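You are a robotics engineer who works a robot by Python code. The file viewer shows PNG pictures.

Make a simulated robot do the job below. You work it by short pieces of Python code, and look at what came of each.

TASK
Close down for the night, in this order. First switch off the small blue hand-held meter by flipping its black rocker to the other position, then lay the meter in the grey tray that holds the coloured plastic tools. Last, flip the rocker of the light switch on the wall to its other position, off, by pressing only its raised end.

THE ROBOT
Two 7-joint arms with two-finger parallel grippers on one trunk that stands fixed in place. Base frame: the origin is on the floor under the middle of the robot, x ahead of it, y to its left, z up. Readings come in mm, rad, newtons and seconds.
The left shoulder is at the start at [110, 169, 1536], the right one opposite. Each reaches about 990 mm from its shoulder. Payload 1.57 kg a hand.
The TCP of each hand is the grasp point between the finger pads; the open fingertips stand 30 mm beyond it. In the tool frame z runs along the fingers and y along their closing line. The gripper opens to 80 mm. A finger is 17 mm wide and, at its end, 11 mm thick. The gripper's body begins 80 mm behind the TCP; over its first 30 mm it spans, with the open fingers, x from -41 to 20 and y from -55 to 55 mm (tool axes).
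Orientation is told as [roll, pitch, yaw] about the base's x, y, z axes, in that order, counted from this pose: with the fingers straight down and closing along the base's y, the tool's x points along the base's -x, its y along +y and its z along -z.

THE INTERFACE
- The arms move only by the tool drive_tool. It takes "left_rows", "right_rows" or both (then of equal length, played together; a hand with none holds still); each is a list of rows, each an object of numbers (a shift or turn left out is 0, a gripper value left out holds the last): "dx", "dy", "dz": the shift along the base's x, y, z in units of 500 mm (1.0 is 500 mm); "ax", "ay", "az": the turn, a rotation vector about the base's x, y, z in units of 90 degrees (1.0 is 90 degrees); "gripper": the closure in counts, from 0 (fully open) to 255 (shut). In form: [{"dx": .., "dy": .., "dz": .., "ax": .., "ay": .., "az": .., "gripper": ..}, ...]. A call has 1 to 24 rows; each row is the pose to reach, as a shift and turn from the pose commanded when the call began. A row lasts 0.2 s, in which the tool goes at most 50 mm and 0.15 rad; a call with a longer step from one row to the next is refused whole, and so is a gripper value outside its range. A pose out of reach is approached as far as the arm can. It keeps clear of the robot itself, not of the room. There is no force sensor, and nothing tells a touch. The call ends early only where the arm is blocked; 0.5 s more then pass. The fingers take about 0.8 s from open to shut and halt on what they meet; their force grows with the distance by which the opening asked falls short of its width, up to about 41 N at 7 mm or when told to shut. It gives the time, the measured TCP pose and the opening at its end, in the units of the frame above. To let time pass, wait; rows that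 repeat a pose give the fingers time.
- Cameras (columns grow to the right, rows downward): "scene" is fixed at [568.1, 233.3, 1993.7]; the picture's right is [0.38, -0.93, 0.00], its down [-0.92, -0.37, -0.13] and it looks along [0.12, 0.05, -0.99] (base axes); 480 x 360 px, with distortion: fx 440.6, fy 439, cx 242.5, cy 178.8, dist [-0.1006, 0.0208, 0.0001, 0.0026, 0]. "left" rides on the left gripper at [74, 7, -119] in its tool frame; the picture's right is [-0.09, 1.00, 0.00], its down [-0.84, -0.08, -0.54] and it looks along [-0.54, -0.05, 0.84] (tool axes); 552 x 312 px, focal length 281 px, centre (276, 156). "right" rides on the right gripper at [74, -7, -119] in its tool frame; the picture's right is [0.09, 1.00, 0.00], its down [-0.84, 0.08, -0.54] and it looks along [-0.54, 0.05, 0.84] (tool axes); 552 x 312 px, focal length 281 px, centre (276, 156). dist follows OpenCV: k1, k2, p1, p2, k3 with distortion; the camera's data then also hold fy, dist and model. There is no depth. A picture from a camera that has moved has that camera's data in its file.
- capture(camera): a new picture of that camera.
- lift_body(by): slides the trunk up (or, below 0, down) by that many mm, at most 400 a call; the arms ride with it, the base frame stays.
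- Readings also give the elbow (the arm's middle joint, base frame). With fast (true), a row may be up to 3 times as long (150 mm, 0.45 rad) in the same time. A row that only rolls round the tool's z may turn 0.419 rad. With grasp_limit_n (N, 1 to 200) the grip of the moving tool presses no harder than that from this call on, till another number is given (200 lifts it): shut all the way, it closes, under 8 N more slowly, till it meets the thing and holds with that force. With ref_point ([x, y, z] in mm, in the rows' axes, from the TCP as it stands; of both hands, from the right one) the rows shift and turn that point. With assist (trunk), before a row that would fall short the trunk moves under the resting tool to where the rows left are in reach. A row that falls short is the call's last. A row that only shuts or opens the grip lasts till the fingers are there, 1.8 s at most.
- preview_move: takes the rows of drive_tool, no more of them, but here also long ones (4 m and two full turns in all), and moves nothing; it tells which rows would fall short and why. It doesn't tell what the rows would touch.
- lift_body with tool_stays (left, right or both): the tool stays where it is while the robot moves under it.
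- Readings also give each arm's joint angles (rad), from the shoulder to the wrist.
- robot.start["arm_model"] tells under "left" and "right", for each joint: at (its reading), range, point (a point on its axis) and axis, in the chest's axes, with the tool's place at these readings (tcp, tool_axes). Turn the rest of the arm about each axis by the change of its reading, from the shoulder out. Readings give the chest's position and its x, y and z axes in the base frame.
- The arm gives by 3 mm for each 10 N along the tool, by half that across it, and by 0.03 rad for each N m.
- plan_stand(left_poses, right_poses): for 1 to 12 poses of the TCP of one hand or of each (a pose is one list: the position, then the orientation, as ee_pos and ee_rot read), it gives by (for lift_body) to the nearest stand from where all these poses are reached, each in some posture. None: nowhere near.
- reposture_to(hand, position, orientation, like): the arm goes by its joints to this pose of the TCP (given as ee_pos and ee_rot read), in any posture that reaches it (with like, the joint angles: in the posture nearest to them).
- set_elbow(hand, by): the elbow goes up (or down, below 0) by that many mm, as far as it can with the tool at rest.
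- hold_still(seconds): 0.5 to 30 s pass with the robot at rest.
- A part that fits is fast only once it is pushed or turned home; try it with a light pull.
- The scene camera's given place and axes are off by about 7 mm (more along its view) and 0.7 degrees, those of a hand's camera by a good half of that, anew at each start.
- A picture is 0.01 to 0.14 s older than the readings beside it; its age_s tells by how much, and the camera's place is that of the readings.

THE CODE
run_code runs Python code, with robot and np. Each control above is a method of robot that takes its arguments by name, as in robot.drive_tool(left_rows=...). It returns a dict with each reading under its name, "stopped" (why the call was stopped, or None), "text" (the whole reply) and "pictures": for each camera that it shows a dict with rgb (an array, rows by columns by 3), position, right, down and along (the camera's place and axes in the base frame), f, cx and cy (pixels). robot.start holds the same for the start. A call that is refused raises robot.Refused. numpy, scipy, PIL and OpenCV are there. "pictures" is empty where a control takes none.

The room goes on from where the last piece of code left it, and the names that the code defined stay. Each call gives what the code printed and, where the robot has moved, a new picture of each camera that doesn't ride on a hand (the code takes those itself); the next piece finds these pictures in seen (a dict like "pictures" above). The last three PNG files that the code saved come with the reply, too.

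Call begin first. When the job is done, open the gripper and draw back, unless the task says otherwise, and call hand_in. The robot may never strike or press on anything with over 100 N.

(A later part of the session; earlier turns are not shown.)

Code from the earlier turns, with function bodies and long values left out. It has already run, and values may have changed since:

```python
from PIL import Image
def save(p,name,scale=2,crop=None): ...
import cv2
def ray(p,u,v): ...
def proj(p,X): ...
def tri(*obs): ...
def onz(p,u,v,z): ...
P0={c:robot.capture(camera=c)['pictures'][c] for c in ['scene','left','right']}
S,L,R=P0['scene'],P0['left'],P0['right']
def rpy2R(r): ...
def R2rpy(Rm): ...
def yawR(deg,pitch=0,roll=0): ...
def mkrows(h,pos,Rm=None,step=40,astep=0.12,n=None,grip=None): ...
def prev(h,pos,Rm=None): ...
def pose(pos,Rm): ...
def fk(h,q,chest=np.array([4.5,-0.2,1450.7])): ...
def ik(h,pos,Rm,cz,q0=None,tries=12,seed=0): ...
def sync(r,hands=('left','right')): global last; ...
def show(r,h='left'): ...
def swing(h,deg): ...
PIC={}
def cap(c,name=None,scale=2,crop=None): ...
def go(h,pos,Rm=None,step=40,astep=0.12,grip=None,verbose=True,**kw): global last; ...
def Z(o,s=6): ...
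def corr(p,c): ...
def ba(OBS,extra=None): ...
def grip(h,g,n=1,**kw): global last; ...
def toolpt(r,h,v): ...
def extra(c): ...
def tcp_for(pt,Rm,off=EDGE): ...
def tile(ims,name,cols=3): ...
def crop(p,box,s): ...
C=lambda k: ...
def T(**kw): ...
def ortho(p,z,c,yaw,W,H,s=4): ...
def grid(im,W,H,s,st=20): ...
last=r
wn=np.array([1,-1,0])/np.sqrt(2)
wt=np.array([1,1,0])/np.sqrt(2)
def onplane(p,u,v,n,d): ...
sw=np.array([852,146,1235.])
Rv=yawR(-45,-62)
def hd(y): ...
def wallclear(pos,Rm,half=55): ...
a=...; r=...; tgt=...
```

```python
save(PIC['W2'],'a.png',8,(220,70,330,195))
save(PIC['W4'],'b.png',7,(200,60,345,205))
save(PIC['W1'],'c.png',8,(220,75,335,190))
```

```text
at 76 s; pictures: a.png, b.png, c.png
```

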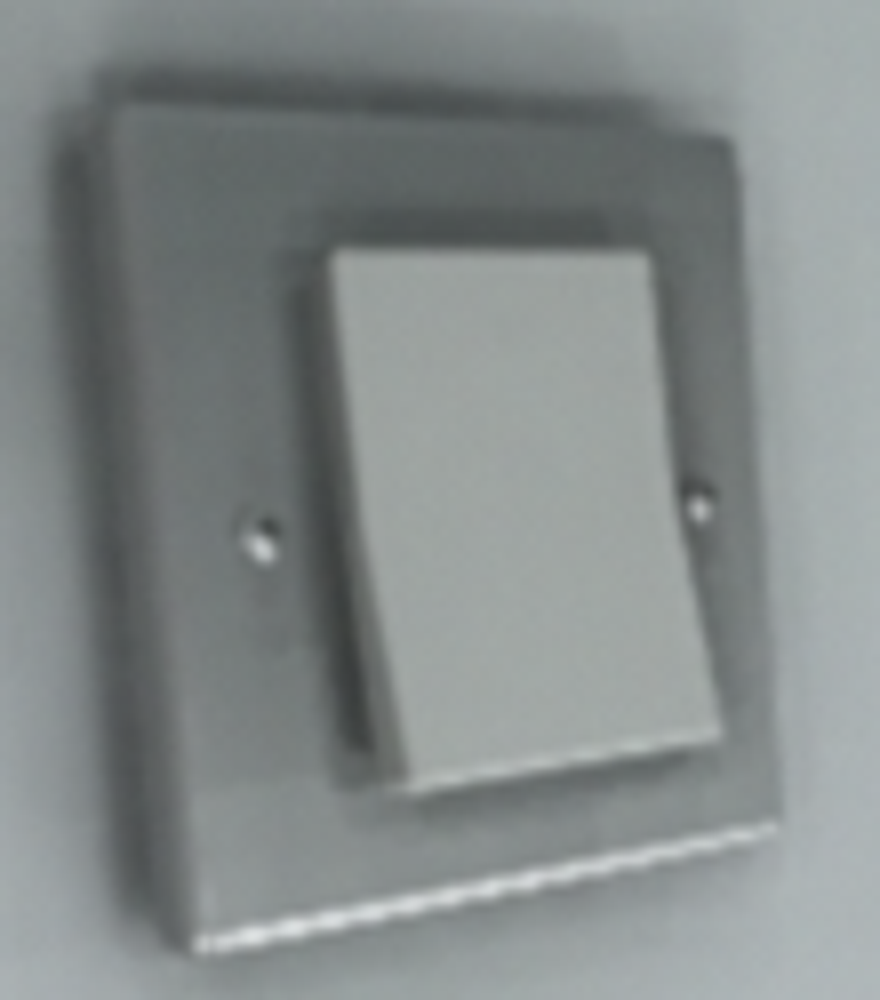

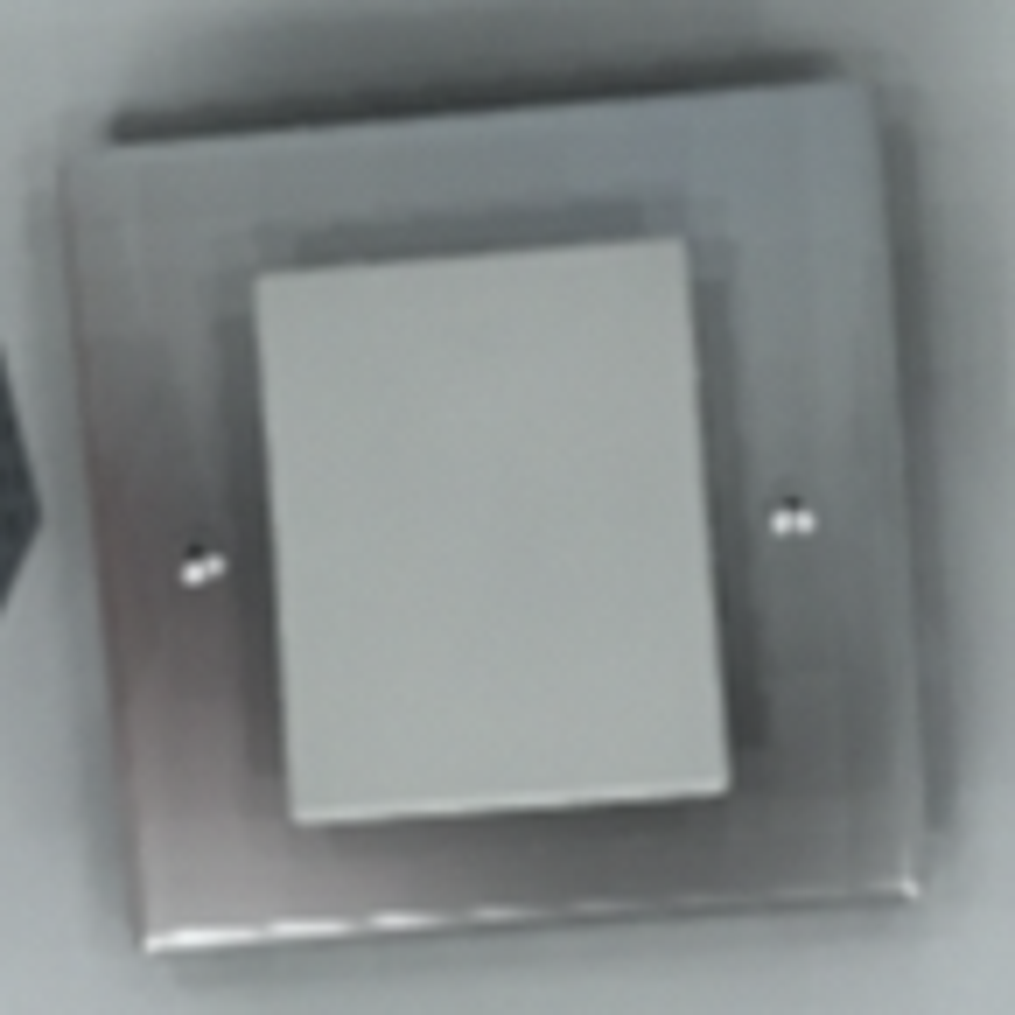

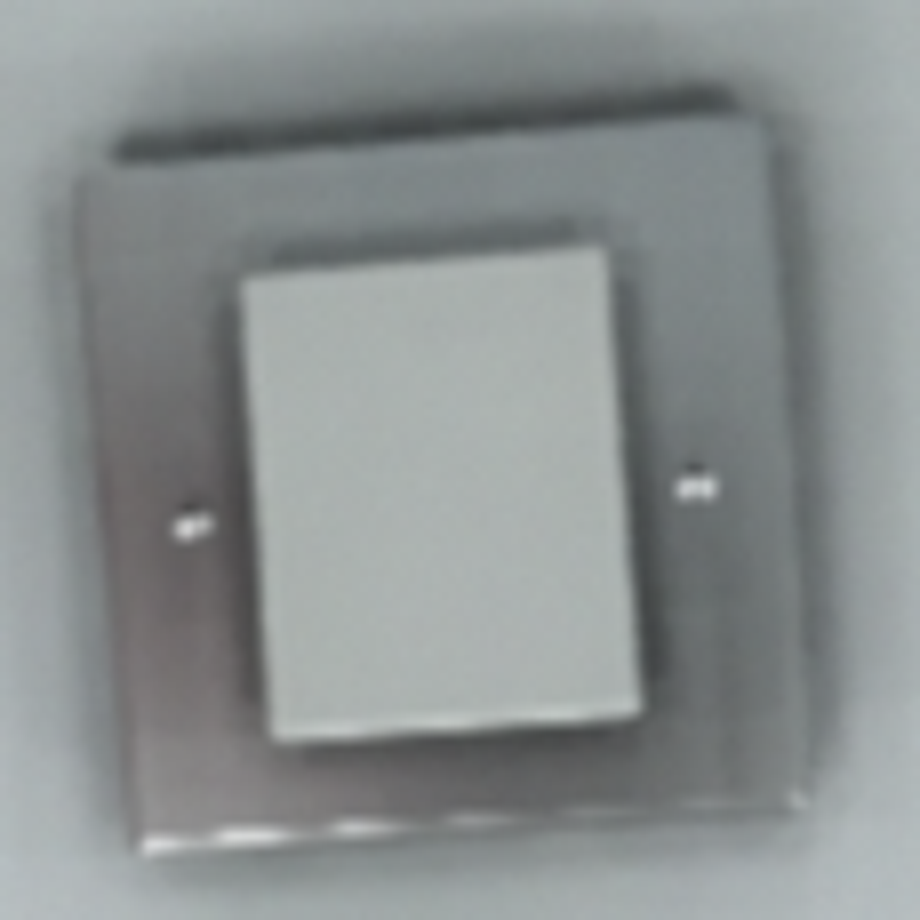

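```python
w2,w4,w1=Z((220,70),8),Z((200,60),7),Z((220,75),8)
WO={'low_a':{'W2':w2(330,249),'W4':w4(256,277),'W1':w1(242,278)},
'low_b':{'W2':w2(649,254),'W4':w4(684,237),'W1':w1(605,246)},
'top_a':{'W2':w2(412,792),'W4':w4(295,825),'W1':w1(274,743)},
'top_b':{'W2':w2(722,742),'W4':w4(729,793),'W1':w1(642,716)},
'scr_a':{'W2':w2(258,535),'W4':w4(200,563),'W1':w1(192,520)},
'scr_b':{'W2':w2(698,502),'W4':w4(792,514),'W1':w1(696,481)},
'pl_ta':{'W2':w2(197,950),'W4':w4(145,952),'W1':w1(141,855)},
'pl_tb':{'W2':w2(780,832),'W4':w4(920,898),'W1':w1(808,808)}}
WP={}
for n,o in WO.items():
    X,e=tri(*[(C(k),*uv) for k,uv in o.items()]);WP[n]=X
    print(n,X.round(1),'n,t,z',round(X@wn,1),round(X@wt,1),round(X[2],1),e)
```

```text
low_a [ 823.   138.5 1214.8] n,t,z 484.1 679.9 1214.8 [1.3, 0.6, 0.7]
low_b [ 853.4  169.9 1214.7] n,t,z 483.3 723.6 1214.7 [0.9, 0.4, 0.5]
top_a [ 818.5  143.3 1270.5] n,t,z 477.5 680.1 1270.5 [1.1, 0.3, 0.7]
top_b [ 849.2  174.6 1270.5] n,t,z 477.0 723.9 1270.5 [0.7, 0.2, 0.5]
scr_a [ 819.2  129.3 1243.4] n,t,z 487.8 670.7 1243.4 [1.3, 0.6, 0.7]
scr_b [ 863.   173.4 1243.4] n,t,z 487.6 732.8 1243.4 [0.9, 0.3, 0.6]
pl_ta [ 813.3  120.7 1284.9] n,t,z 489.7 660.4 1284.9 [1.2, 0.5, 0.7]
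pl_tb [ 871.2  180.6 1284.7] n,t,z 488.3 743.7 1284.7 [0.7, 0.4, 0.4]
at 76 s; pictures: none, as the robot has not moved
```

```python
grip('left',255)
Rs=yawR(-45,-72)
UE=np.array([-8.5,0,30.])
def wpt(n,t=702.0,z=1263.5): return n*wn+t*wt+np.array([0,0,z])
prev('left',tcp_for(wpt(455),Rs,UE),Rs);prev('left',tcp_for(wpt(488),Rs,UE),Rs)
r=go('left',tcp_for(wpt(450),Rs,UE),Rs,step=10,astep=0.05)
r=go('left',tcp_for(wpt(468),Rs,UE),Rs,step=5)
def edge(r):
    X=toolpt(r,'left',UE);return np.array([X@wn,X@wt,X[2]]).round(1)
print(edge(r))
p=cap('left','W5')
im=np.array(crop(p,(200,20,350,170),6))
for n in ['low_a','low_b','top_a','top_b','scr_a','scr_b']:
    u,v=(proj(C('W5'),WP[n])[0]-[200,20])*6;cv2.circle(im,(int(u),int(v)),4,(255,0,0),-1)
Image.fromarray(im).save('a.png')
```

```text
left stopped None t 79.3 pos [795.0, 202.8, 1245.5] rot [ -0.1 -61.9 -45. ] open 0.0 q [0.068, 0.485, 0.262, 0.209, 1.126, -0.576, -0.813] elbow [ 479.6  316.1 1254.3] chest [3.5, 0.5, 1304.3]
every row is in reach
every row is in reach
left stopped None t 80.7 pos [791.9, 202.0, 1266.3] rot [  0.2 -72.  -45.3] open 0.0 q [0.113, 0.449, 0.26, 0.237, 1.314, -0.532, -0.787] elbow [ 469.   328.6 1228.7] chest [3.5, -0.1, 1305.7]
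   err [-0.655  1.777  1.613] 0.002
left stopped None t 81.8 pos [804.5, 188.8, 1265.3] rot [  0.2 -72.1 -45.3] open 0.0 q [0.098, 0.459, 0.243, 0.223, 1.269, -0.522, -0.812] elbow [ 476.2  319.3 1229.9] chest [3.6, -0.3, 1305.7]
   err [-0.783  1.305  0.613] 0.003
[ 466.5  702.3 1264.2]
at 82 s; pictures: scene, W5.png, a.png
```

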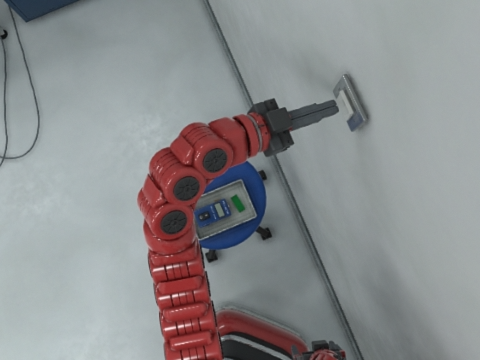

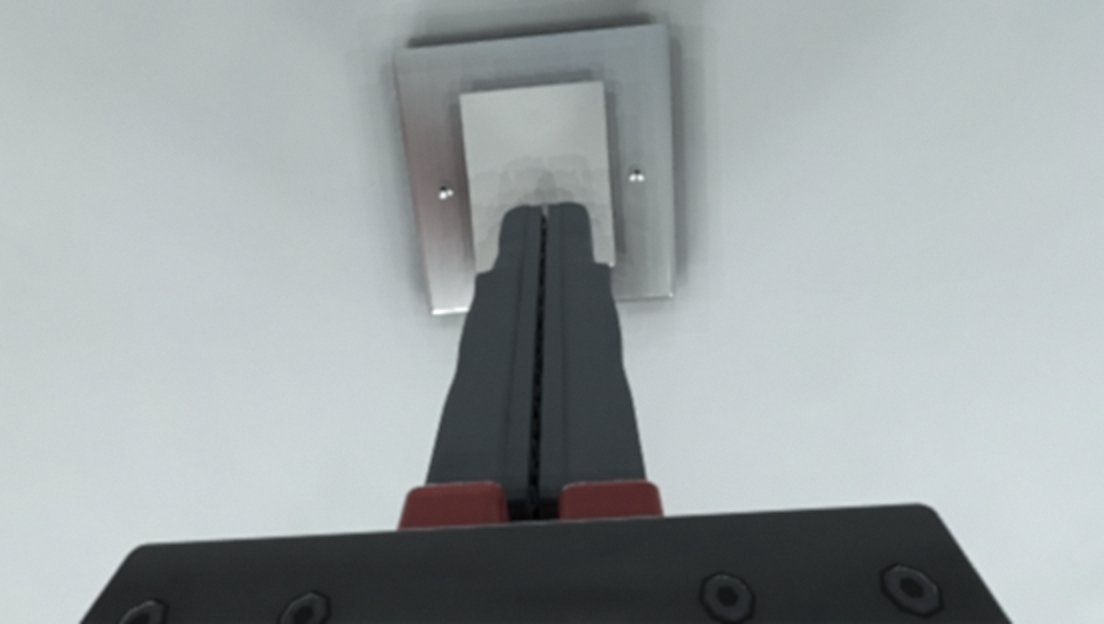

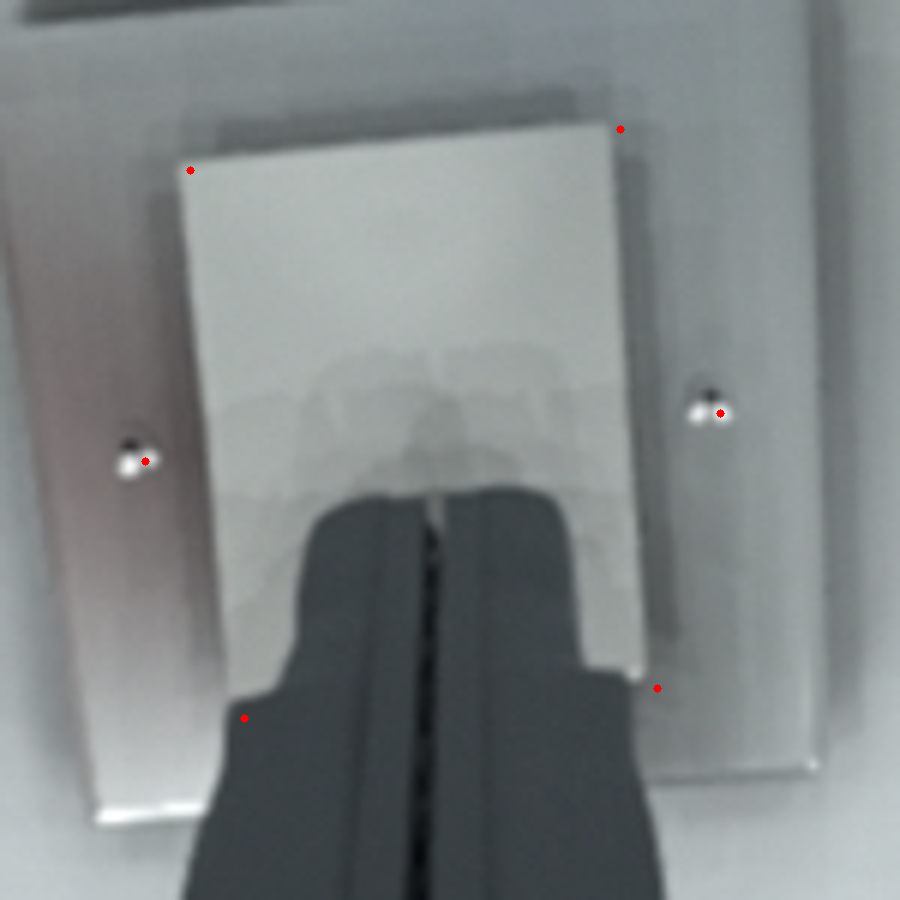

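```python
ims=[];sims=[]
for n in [474,478,480,481.5]:
    r=go('left',tcp_for(wpt(n,701.5,1262.5),Rs,UE),Rs,step=2,verbose=False)
    print(n,edge(r),r['stopped'])
    p=cap('left');PIC['P%g'%n]=p
    ims.append(crop(p,(190,10,360,170),3));sims.append(crop(cap('scene'),(310,65,378,129),8).resize((510,480)))
tile(ims,'a.png',2);tile(sims,'b.png',2)
```

```text
474 [ 473.2  701.6 1262.7] None
478 [ 476.8  701.8 1262. ] None
480 [ 478.5  701.6 1264.3] None
481.5 [ 479.1  701.4 1264.1] None
at 85 s; pictures: scene, a.png, b.png
```

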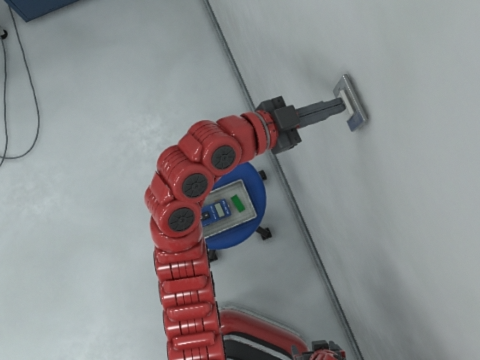

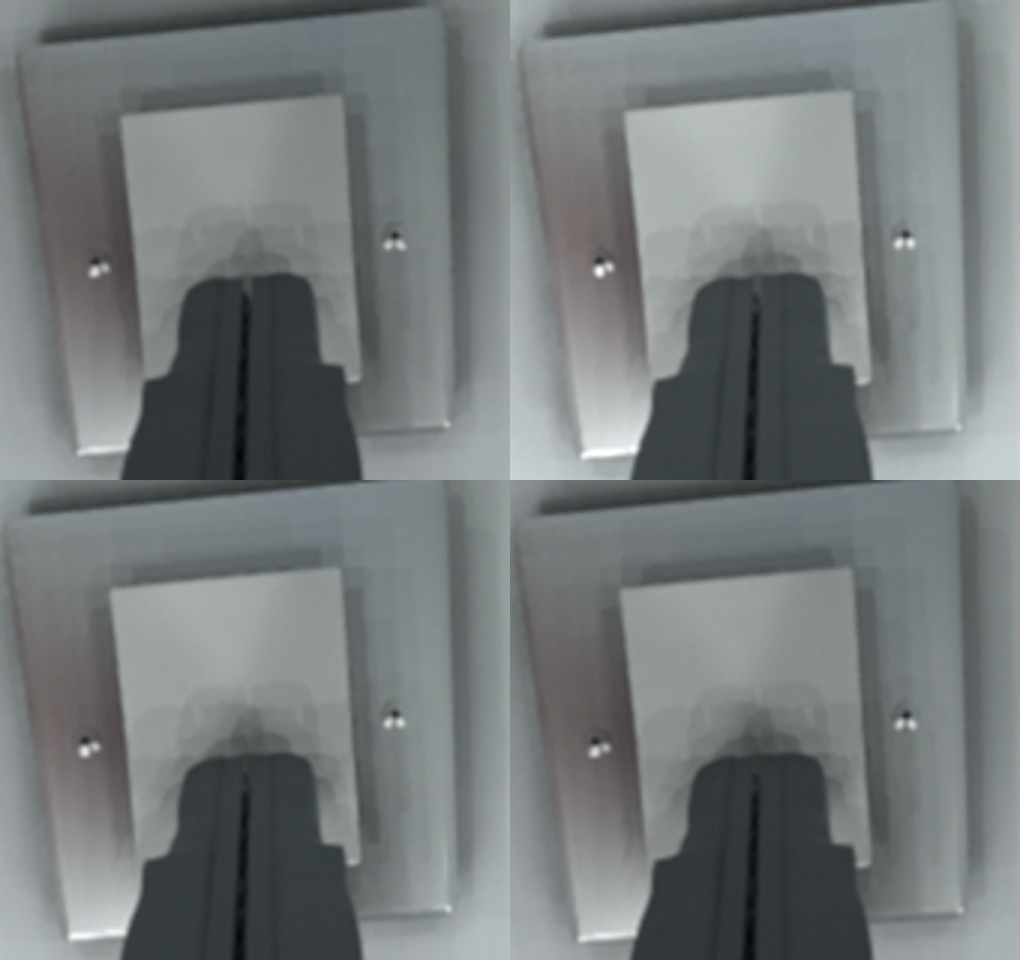

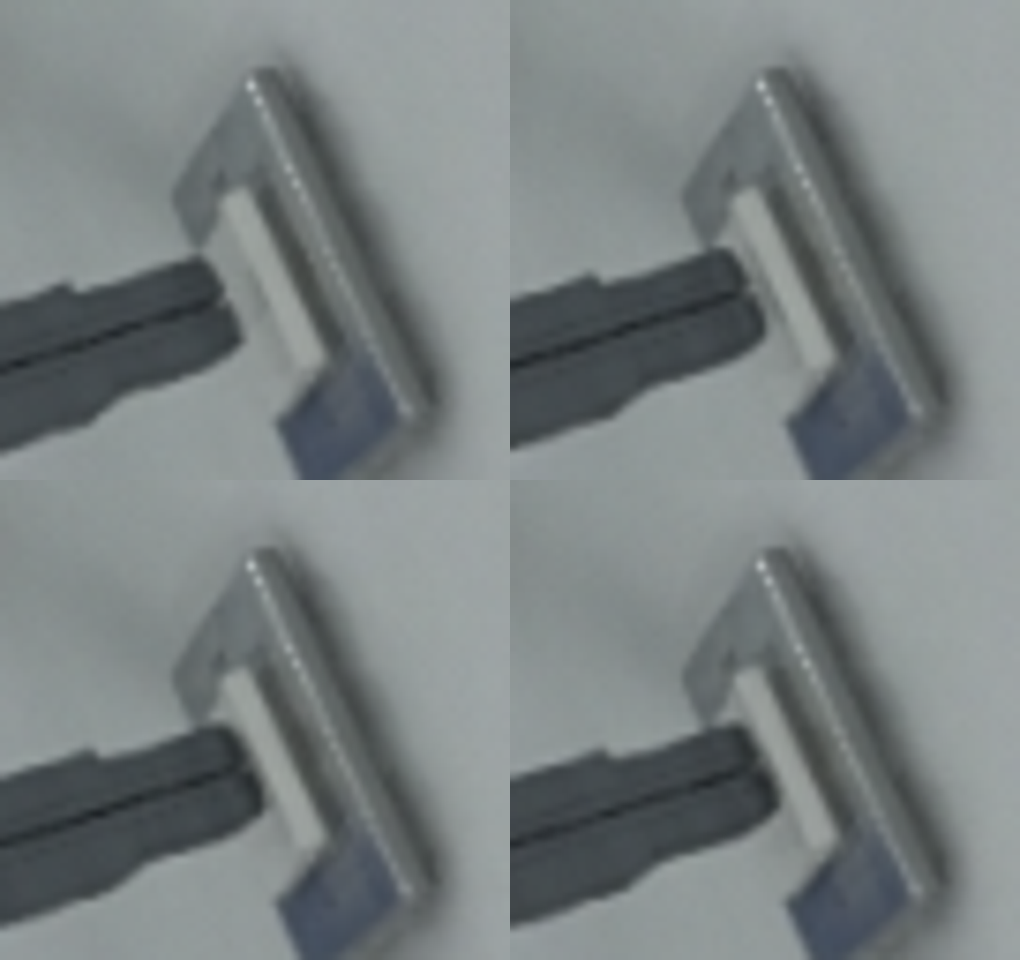

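```python
ims=[];sims=[]
for n in [483,484.5]:
    r=go('left',tcp_for(wpt(n,701.5,1262.5),Rs,UE),Rs,step=2,verbose=False)
    print(n,edge(r),r['stopped'])
    p=cap('left');PIC['P%g'%n]=p
    ims.append(crop(p,(190,10,360,170),3));sims.append(crop(cap('scene'),(310,65,378,129),8).resize((510,480)))
tile(ims+sims,'a.png',2)
```

```text
483 [ 481.   701.8 1263.9] None
484.5 [ 482.2  701.8 1263.1] None
at 86 s; pictures: scene, a.png
```

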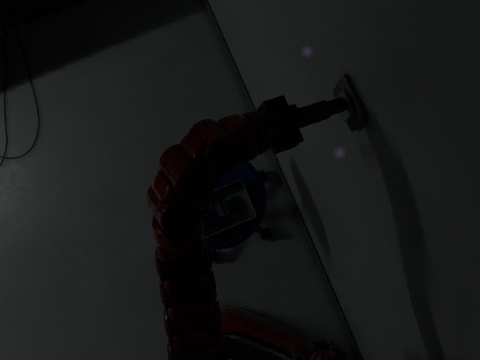

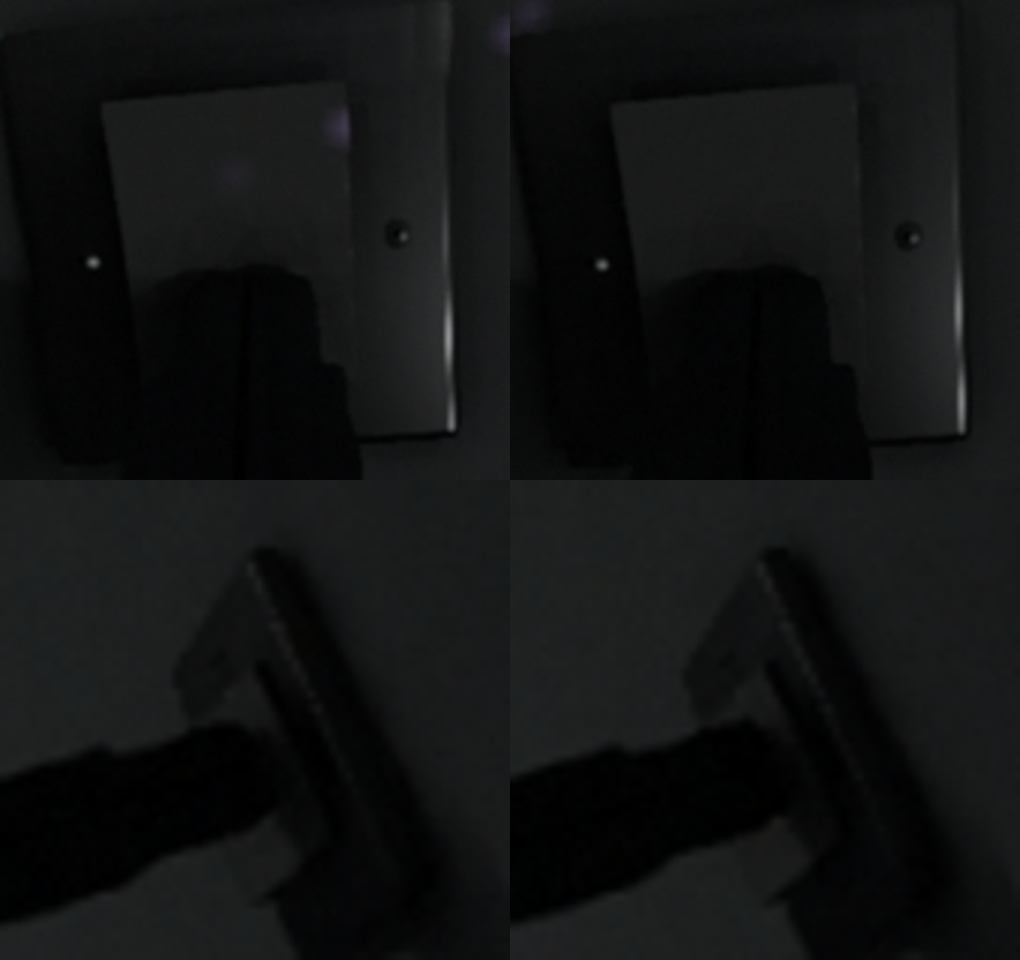

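```python
r=go('left',tcp_for(wpt(455,701.5,1262.5),Rs,UE),Rs,step=8)
r=go('left',sw-130*wn+[0,0,15],yawR(-45,-65),step=20,astep=0.06)
grip('left',0,grasp_limit_n=200)
Rm=yawR(-5,-62);r=go('left',sw-125*hd(-5)+[0,0,10],Rm,step=20,astep=0.1)
def bright(p,g=4.5):
    q=dict(p);q['rgb']=np.clip(np.asarray(p['rgb']).astype(float)*g,0,255).astype(np.uint8);return q
p=cap('left')
tile([crop(PIC['W2'],(220,70,330,195),5),crop(bright(p),(220,70,330,195),5)],'a.png',2)
Rb=yawR(-35,-55);tb=np.array([700,250,1200.])
a=robot.preview_move(left_rows=mkrows('left',tb,Rb,n=12));print(a['text'],wallclear(tb,Rb))
if 'every row' in a['text']: r=go('left',tb,Rb,step=20,astep=0.1)
r=robot.hold_still(seconds=2);show(r);show(r,'right')
acc=np.mean([np.asarray(cap('scene')['rgb']).astype(float) for i in range(4)],0)
q=bright({'rgb':acc},5)
save(q,'b.png',2)
tile([crop(S,(160,140,280,260),5),crop(q,(160,140,280,260),5)],'c.png',2)
```

```text
left stopped None t 87.6 pos [794.7, 196.6, 1263.8] rot [  0.6 -72.2 -45.6] open 0.0 q [0.115, 0.449, 0.25, 0.237, 1.3, -0.529, -0.787] elbow [ 470.7  323.4 1227. ] chest [3.3, 0.1, 1305.7]
   err [-1.037  0.266  0.113] 0.005
left stopped None t 88.8 pos [759.9, 239.1, 1250.4] rot [  0.5 -65.1 -45.8] open 0.0 q [0.159, 0.449, 0.291, 0.251, 1.321, -0.588, -0.766] elbow [ 449.3  354.7 1235. ] chest [3.3, 0.2, 1305.7]
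   err [-0.176  1.176  0.4  ] 0.007
left stopped None t 89.7 pos [759.8, 239.0, 1250.7] rot [  0.1 -65.1 -45.4] open 79.4 q [0.159, 0.45, 0.291, 0.251, 1.319, -0.588, -0.766] elbow [ 449.6  354.8 1236.2] chest [3.4, -0.0, 1305.7]
left stopped None t 91.9 pos [726.4, 156.8, 1243.9] rot [  0.3 -62.1  -5.4] open 79.4 q [-0.202, 0.326, 0.529, 0.503, 0.963, -0.574, 0.421] elbow [ 414.   262.8 1216.7] chest [3.2, -0.1, 1303.6]
   err [-1.076 -0.094 -1.1  ] 0.004
every row is in reach 141.96631747785187
left stopped None t 93.6 pos [700.1, 251.5, 1202.3] rot [  0.1 -55.  -35.4] open 79.4 q [0.23, 0.365, 0.347, 0.391, 1.382, -0.611, -0.374] elbow [ 399.7  369.9 1197.4] chest [3.6, 0.2, 1304.1]
   err [0.1 1.5 2.3] 0.006
left stopped None t 95.6 pos [700.0, 251.2, 1200.6] rot [  0.  -54.9 -35.3] open 79.4 q [0.229, 0.365, 0.349, 0.391, 1.381, -0.611, -0.37] elbow [ 402.   372.5 1197.3] chest [3.6, -0.0, 1304.2]
right stopped None t 95.6 pos [376.1, -28.8, 917.1] rot [ 0.2  0.1 27.7] open 80.0 q [-0.33, 0.155, 0.628, 0.644, 1.838, -0.688, 0.991] elbow [ 357.2 -218.6 1136.5] chest [3.6, -0.0, 1304.2]
at 96 s; pictures: scene, a.png, b.png, c.png
```

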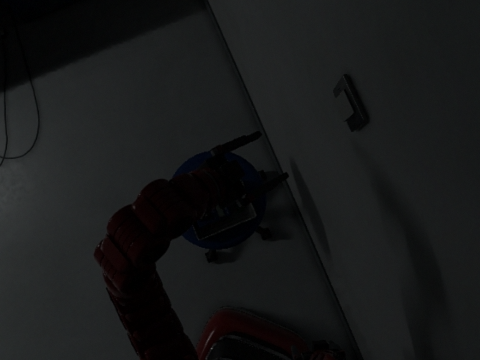

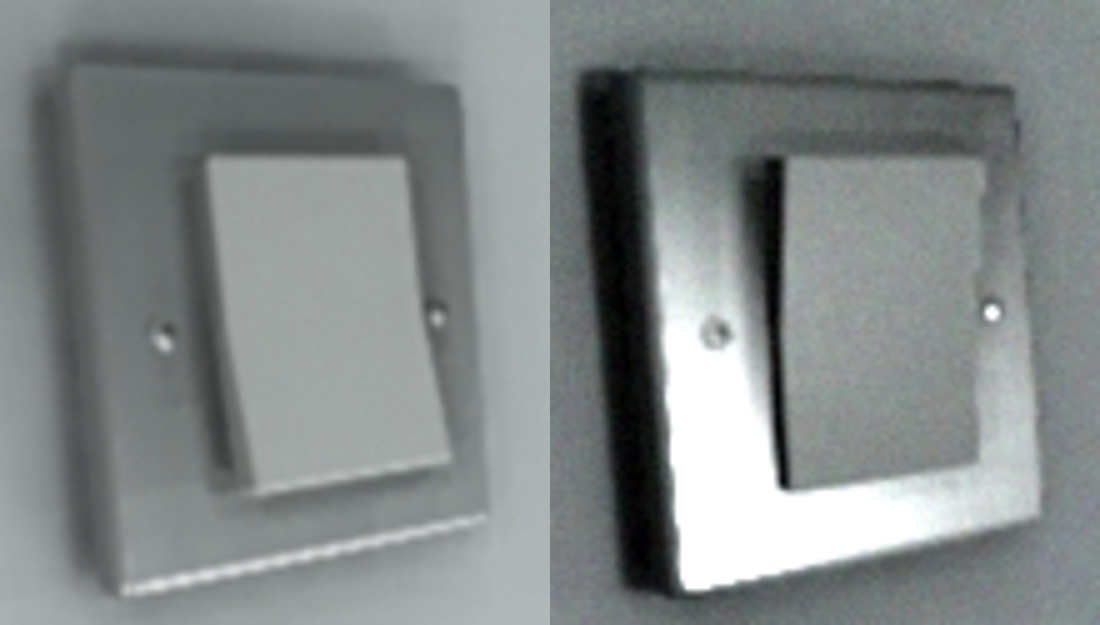

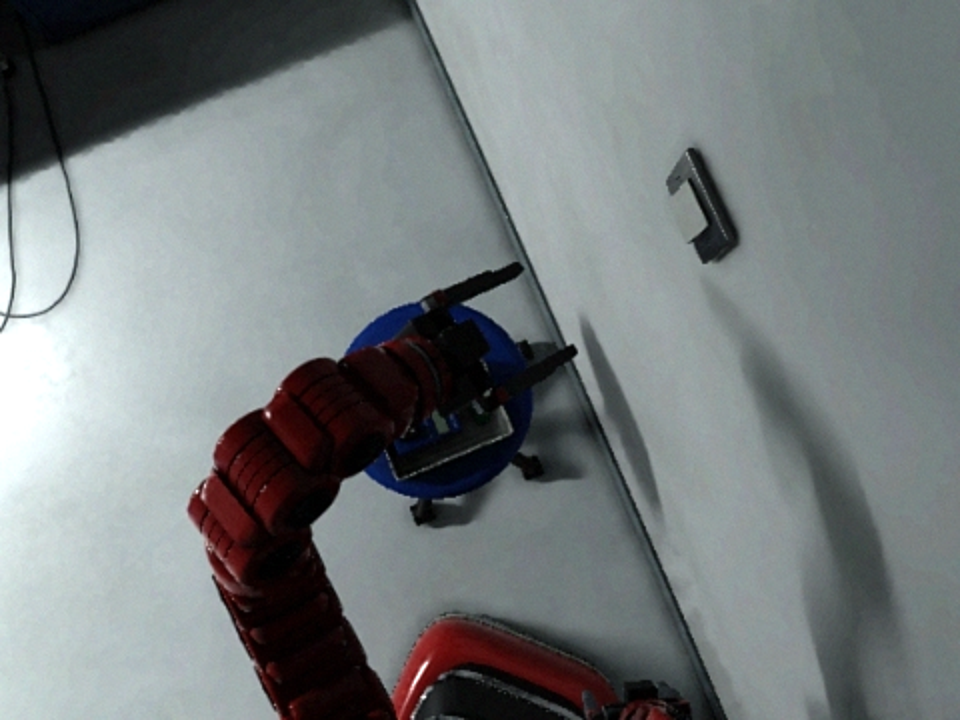

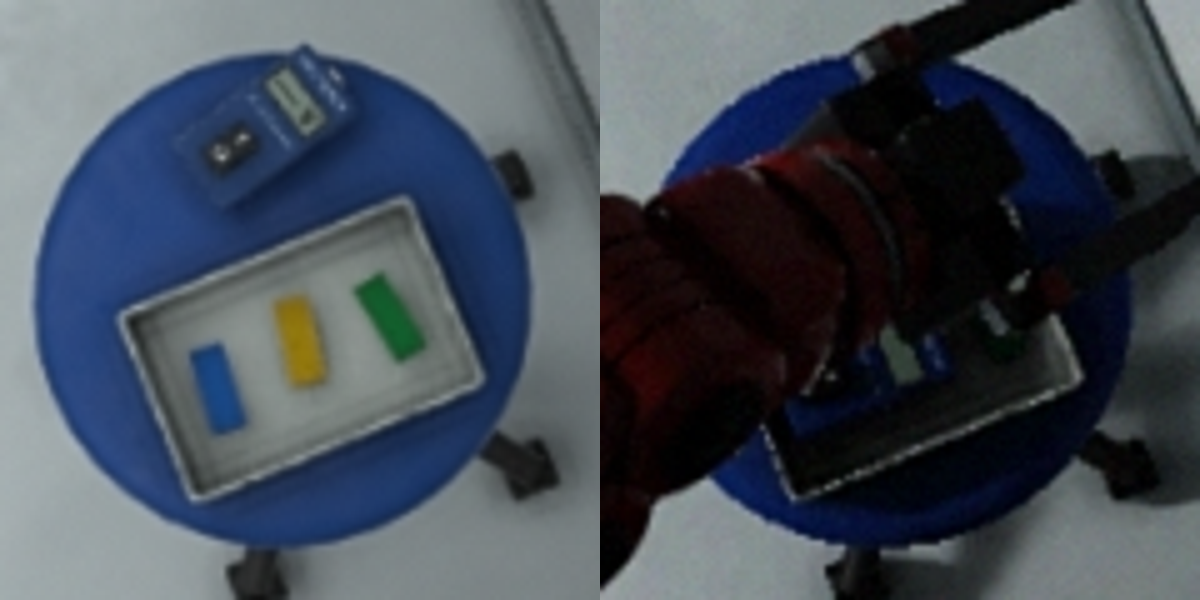

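Request:
hand_in()

```text
Handed in.
```

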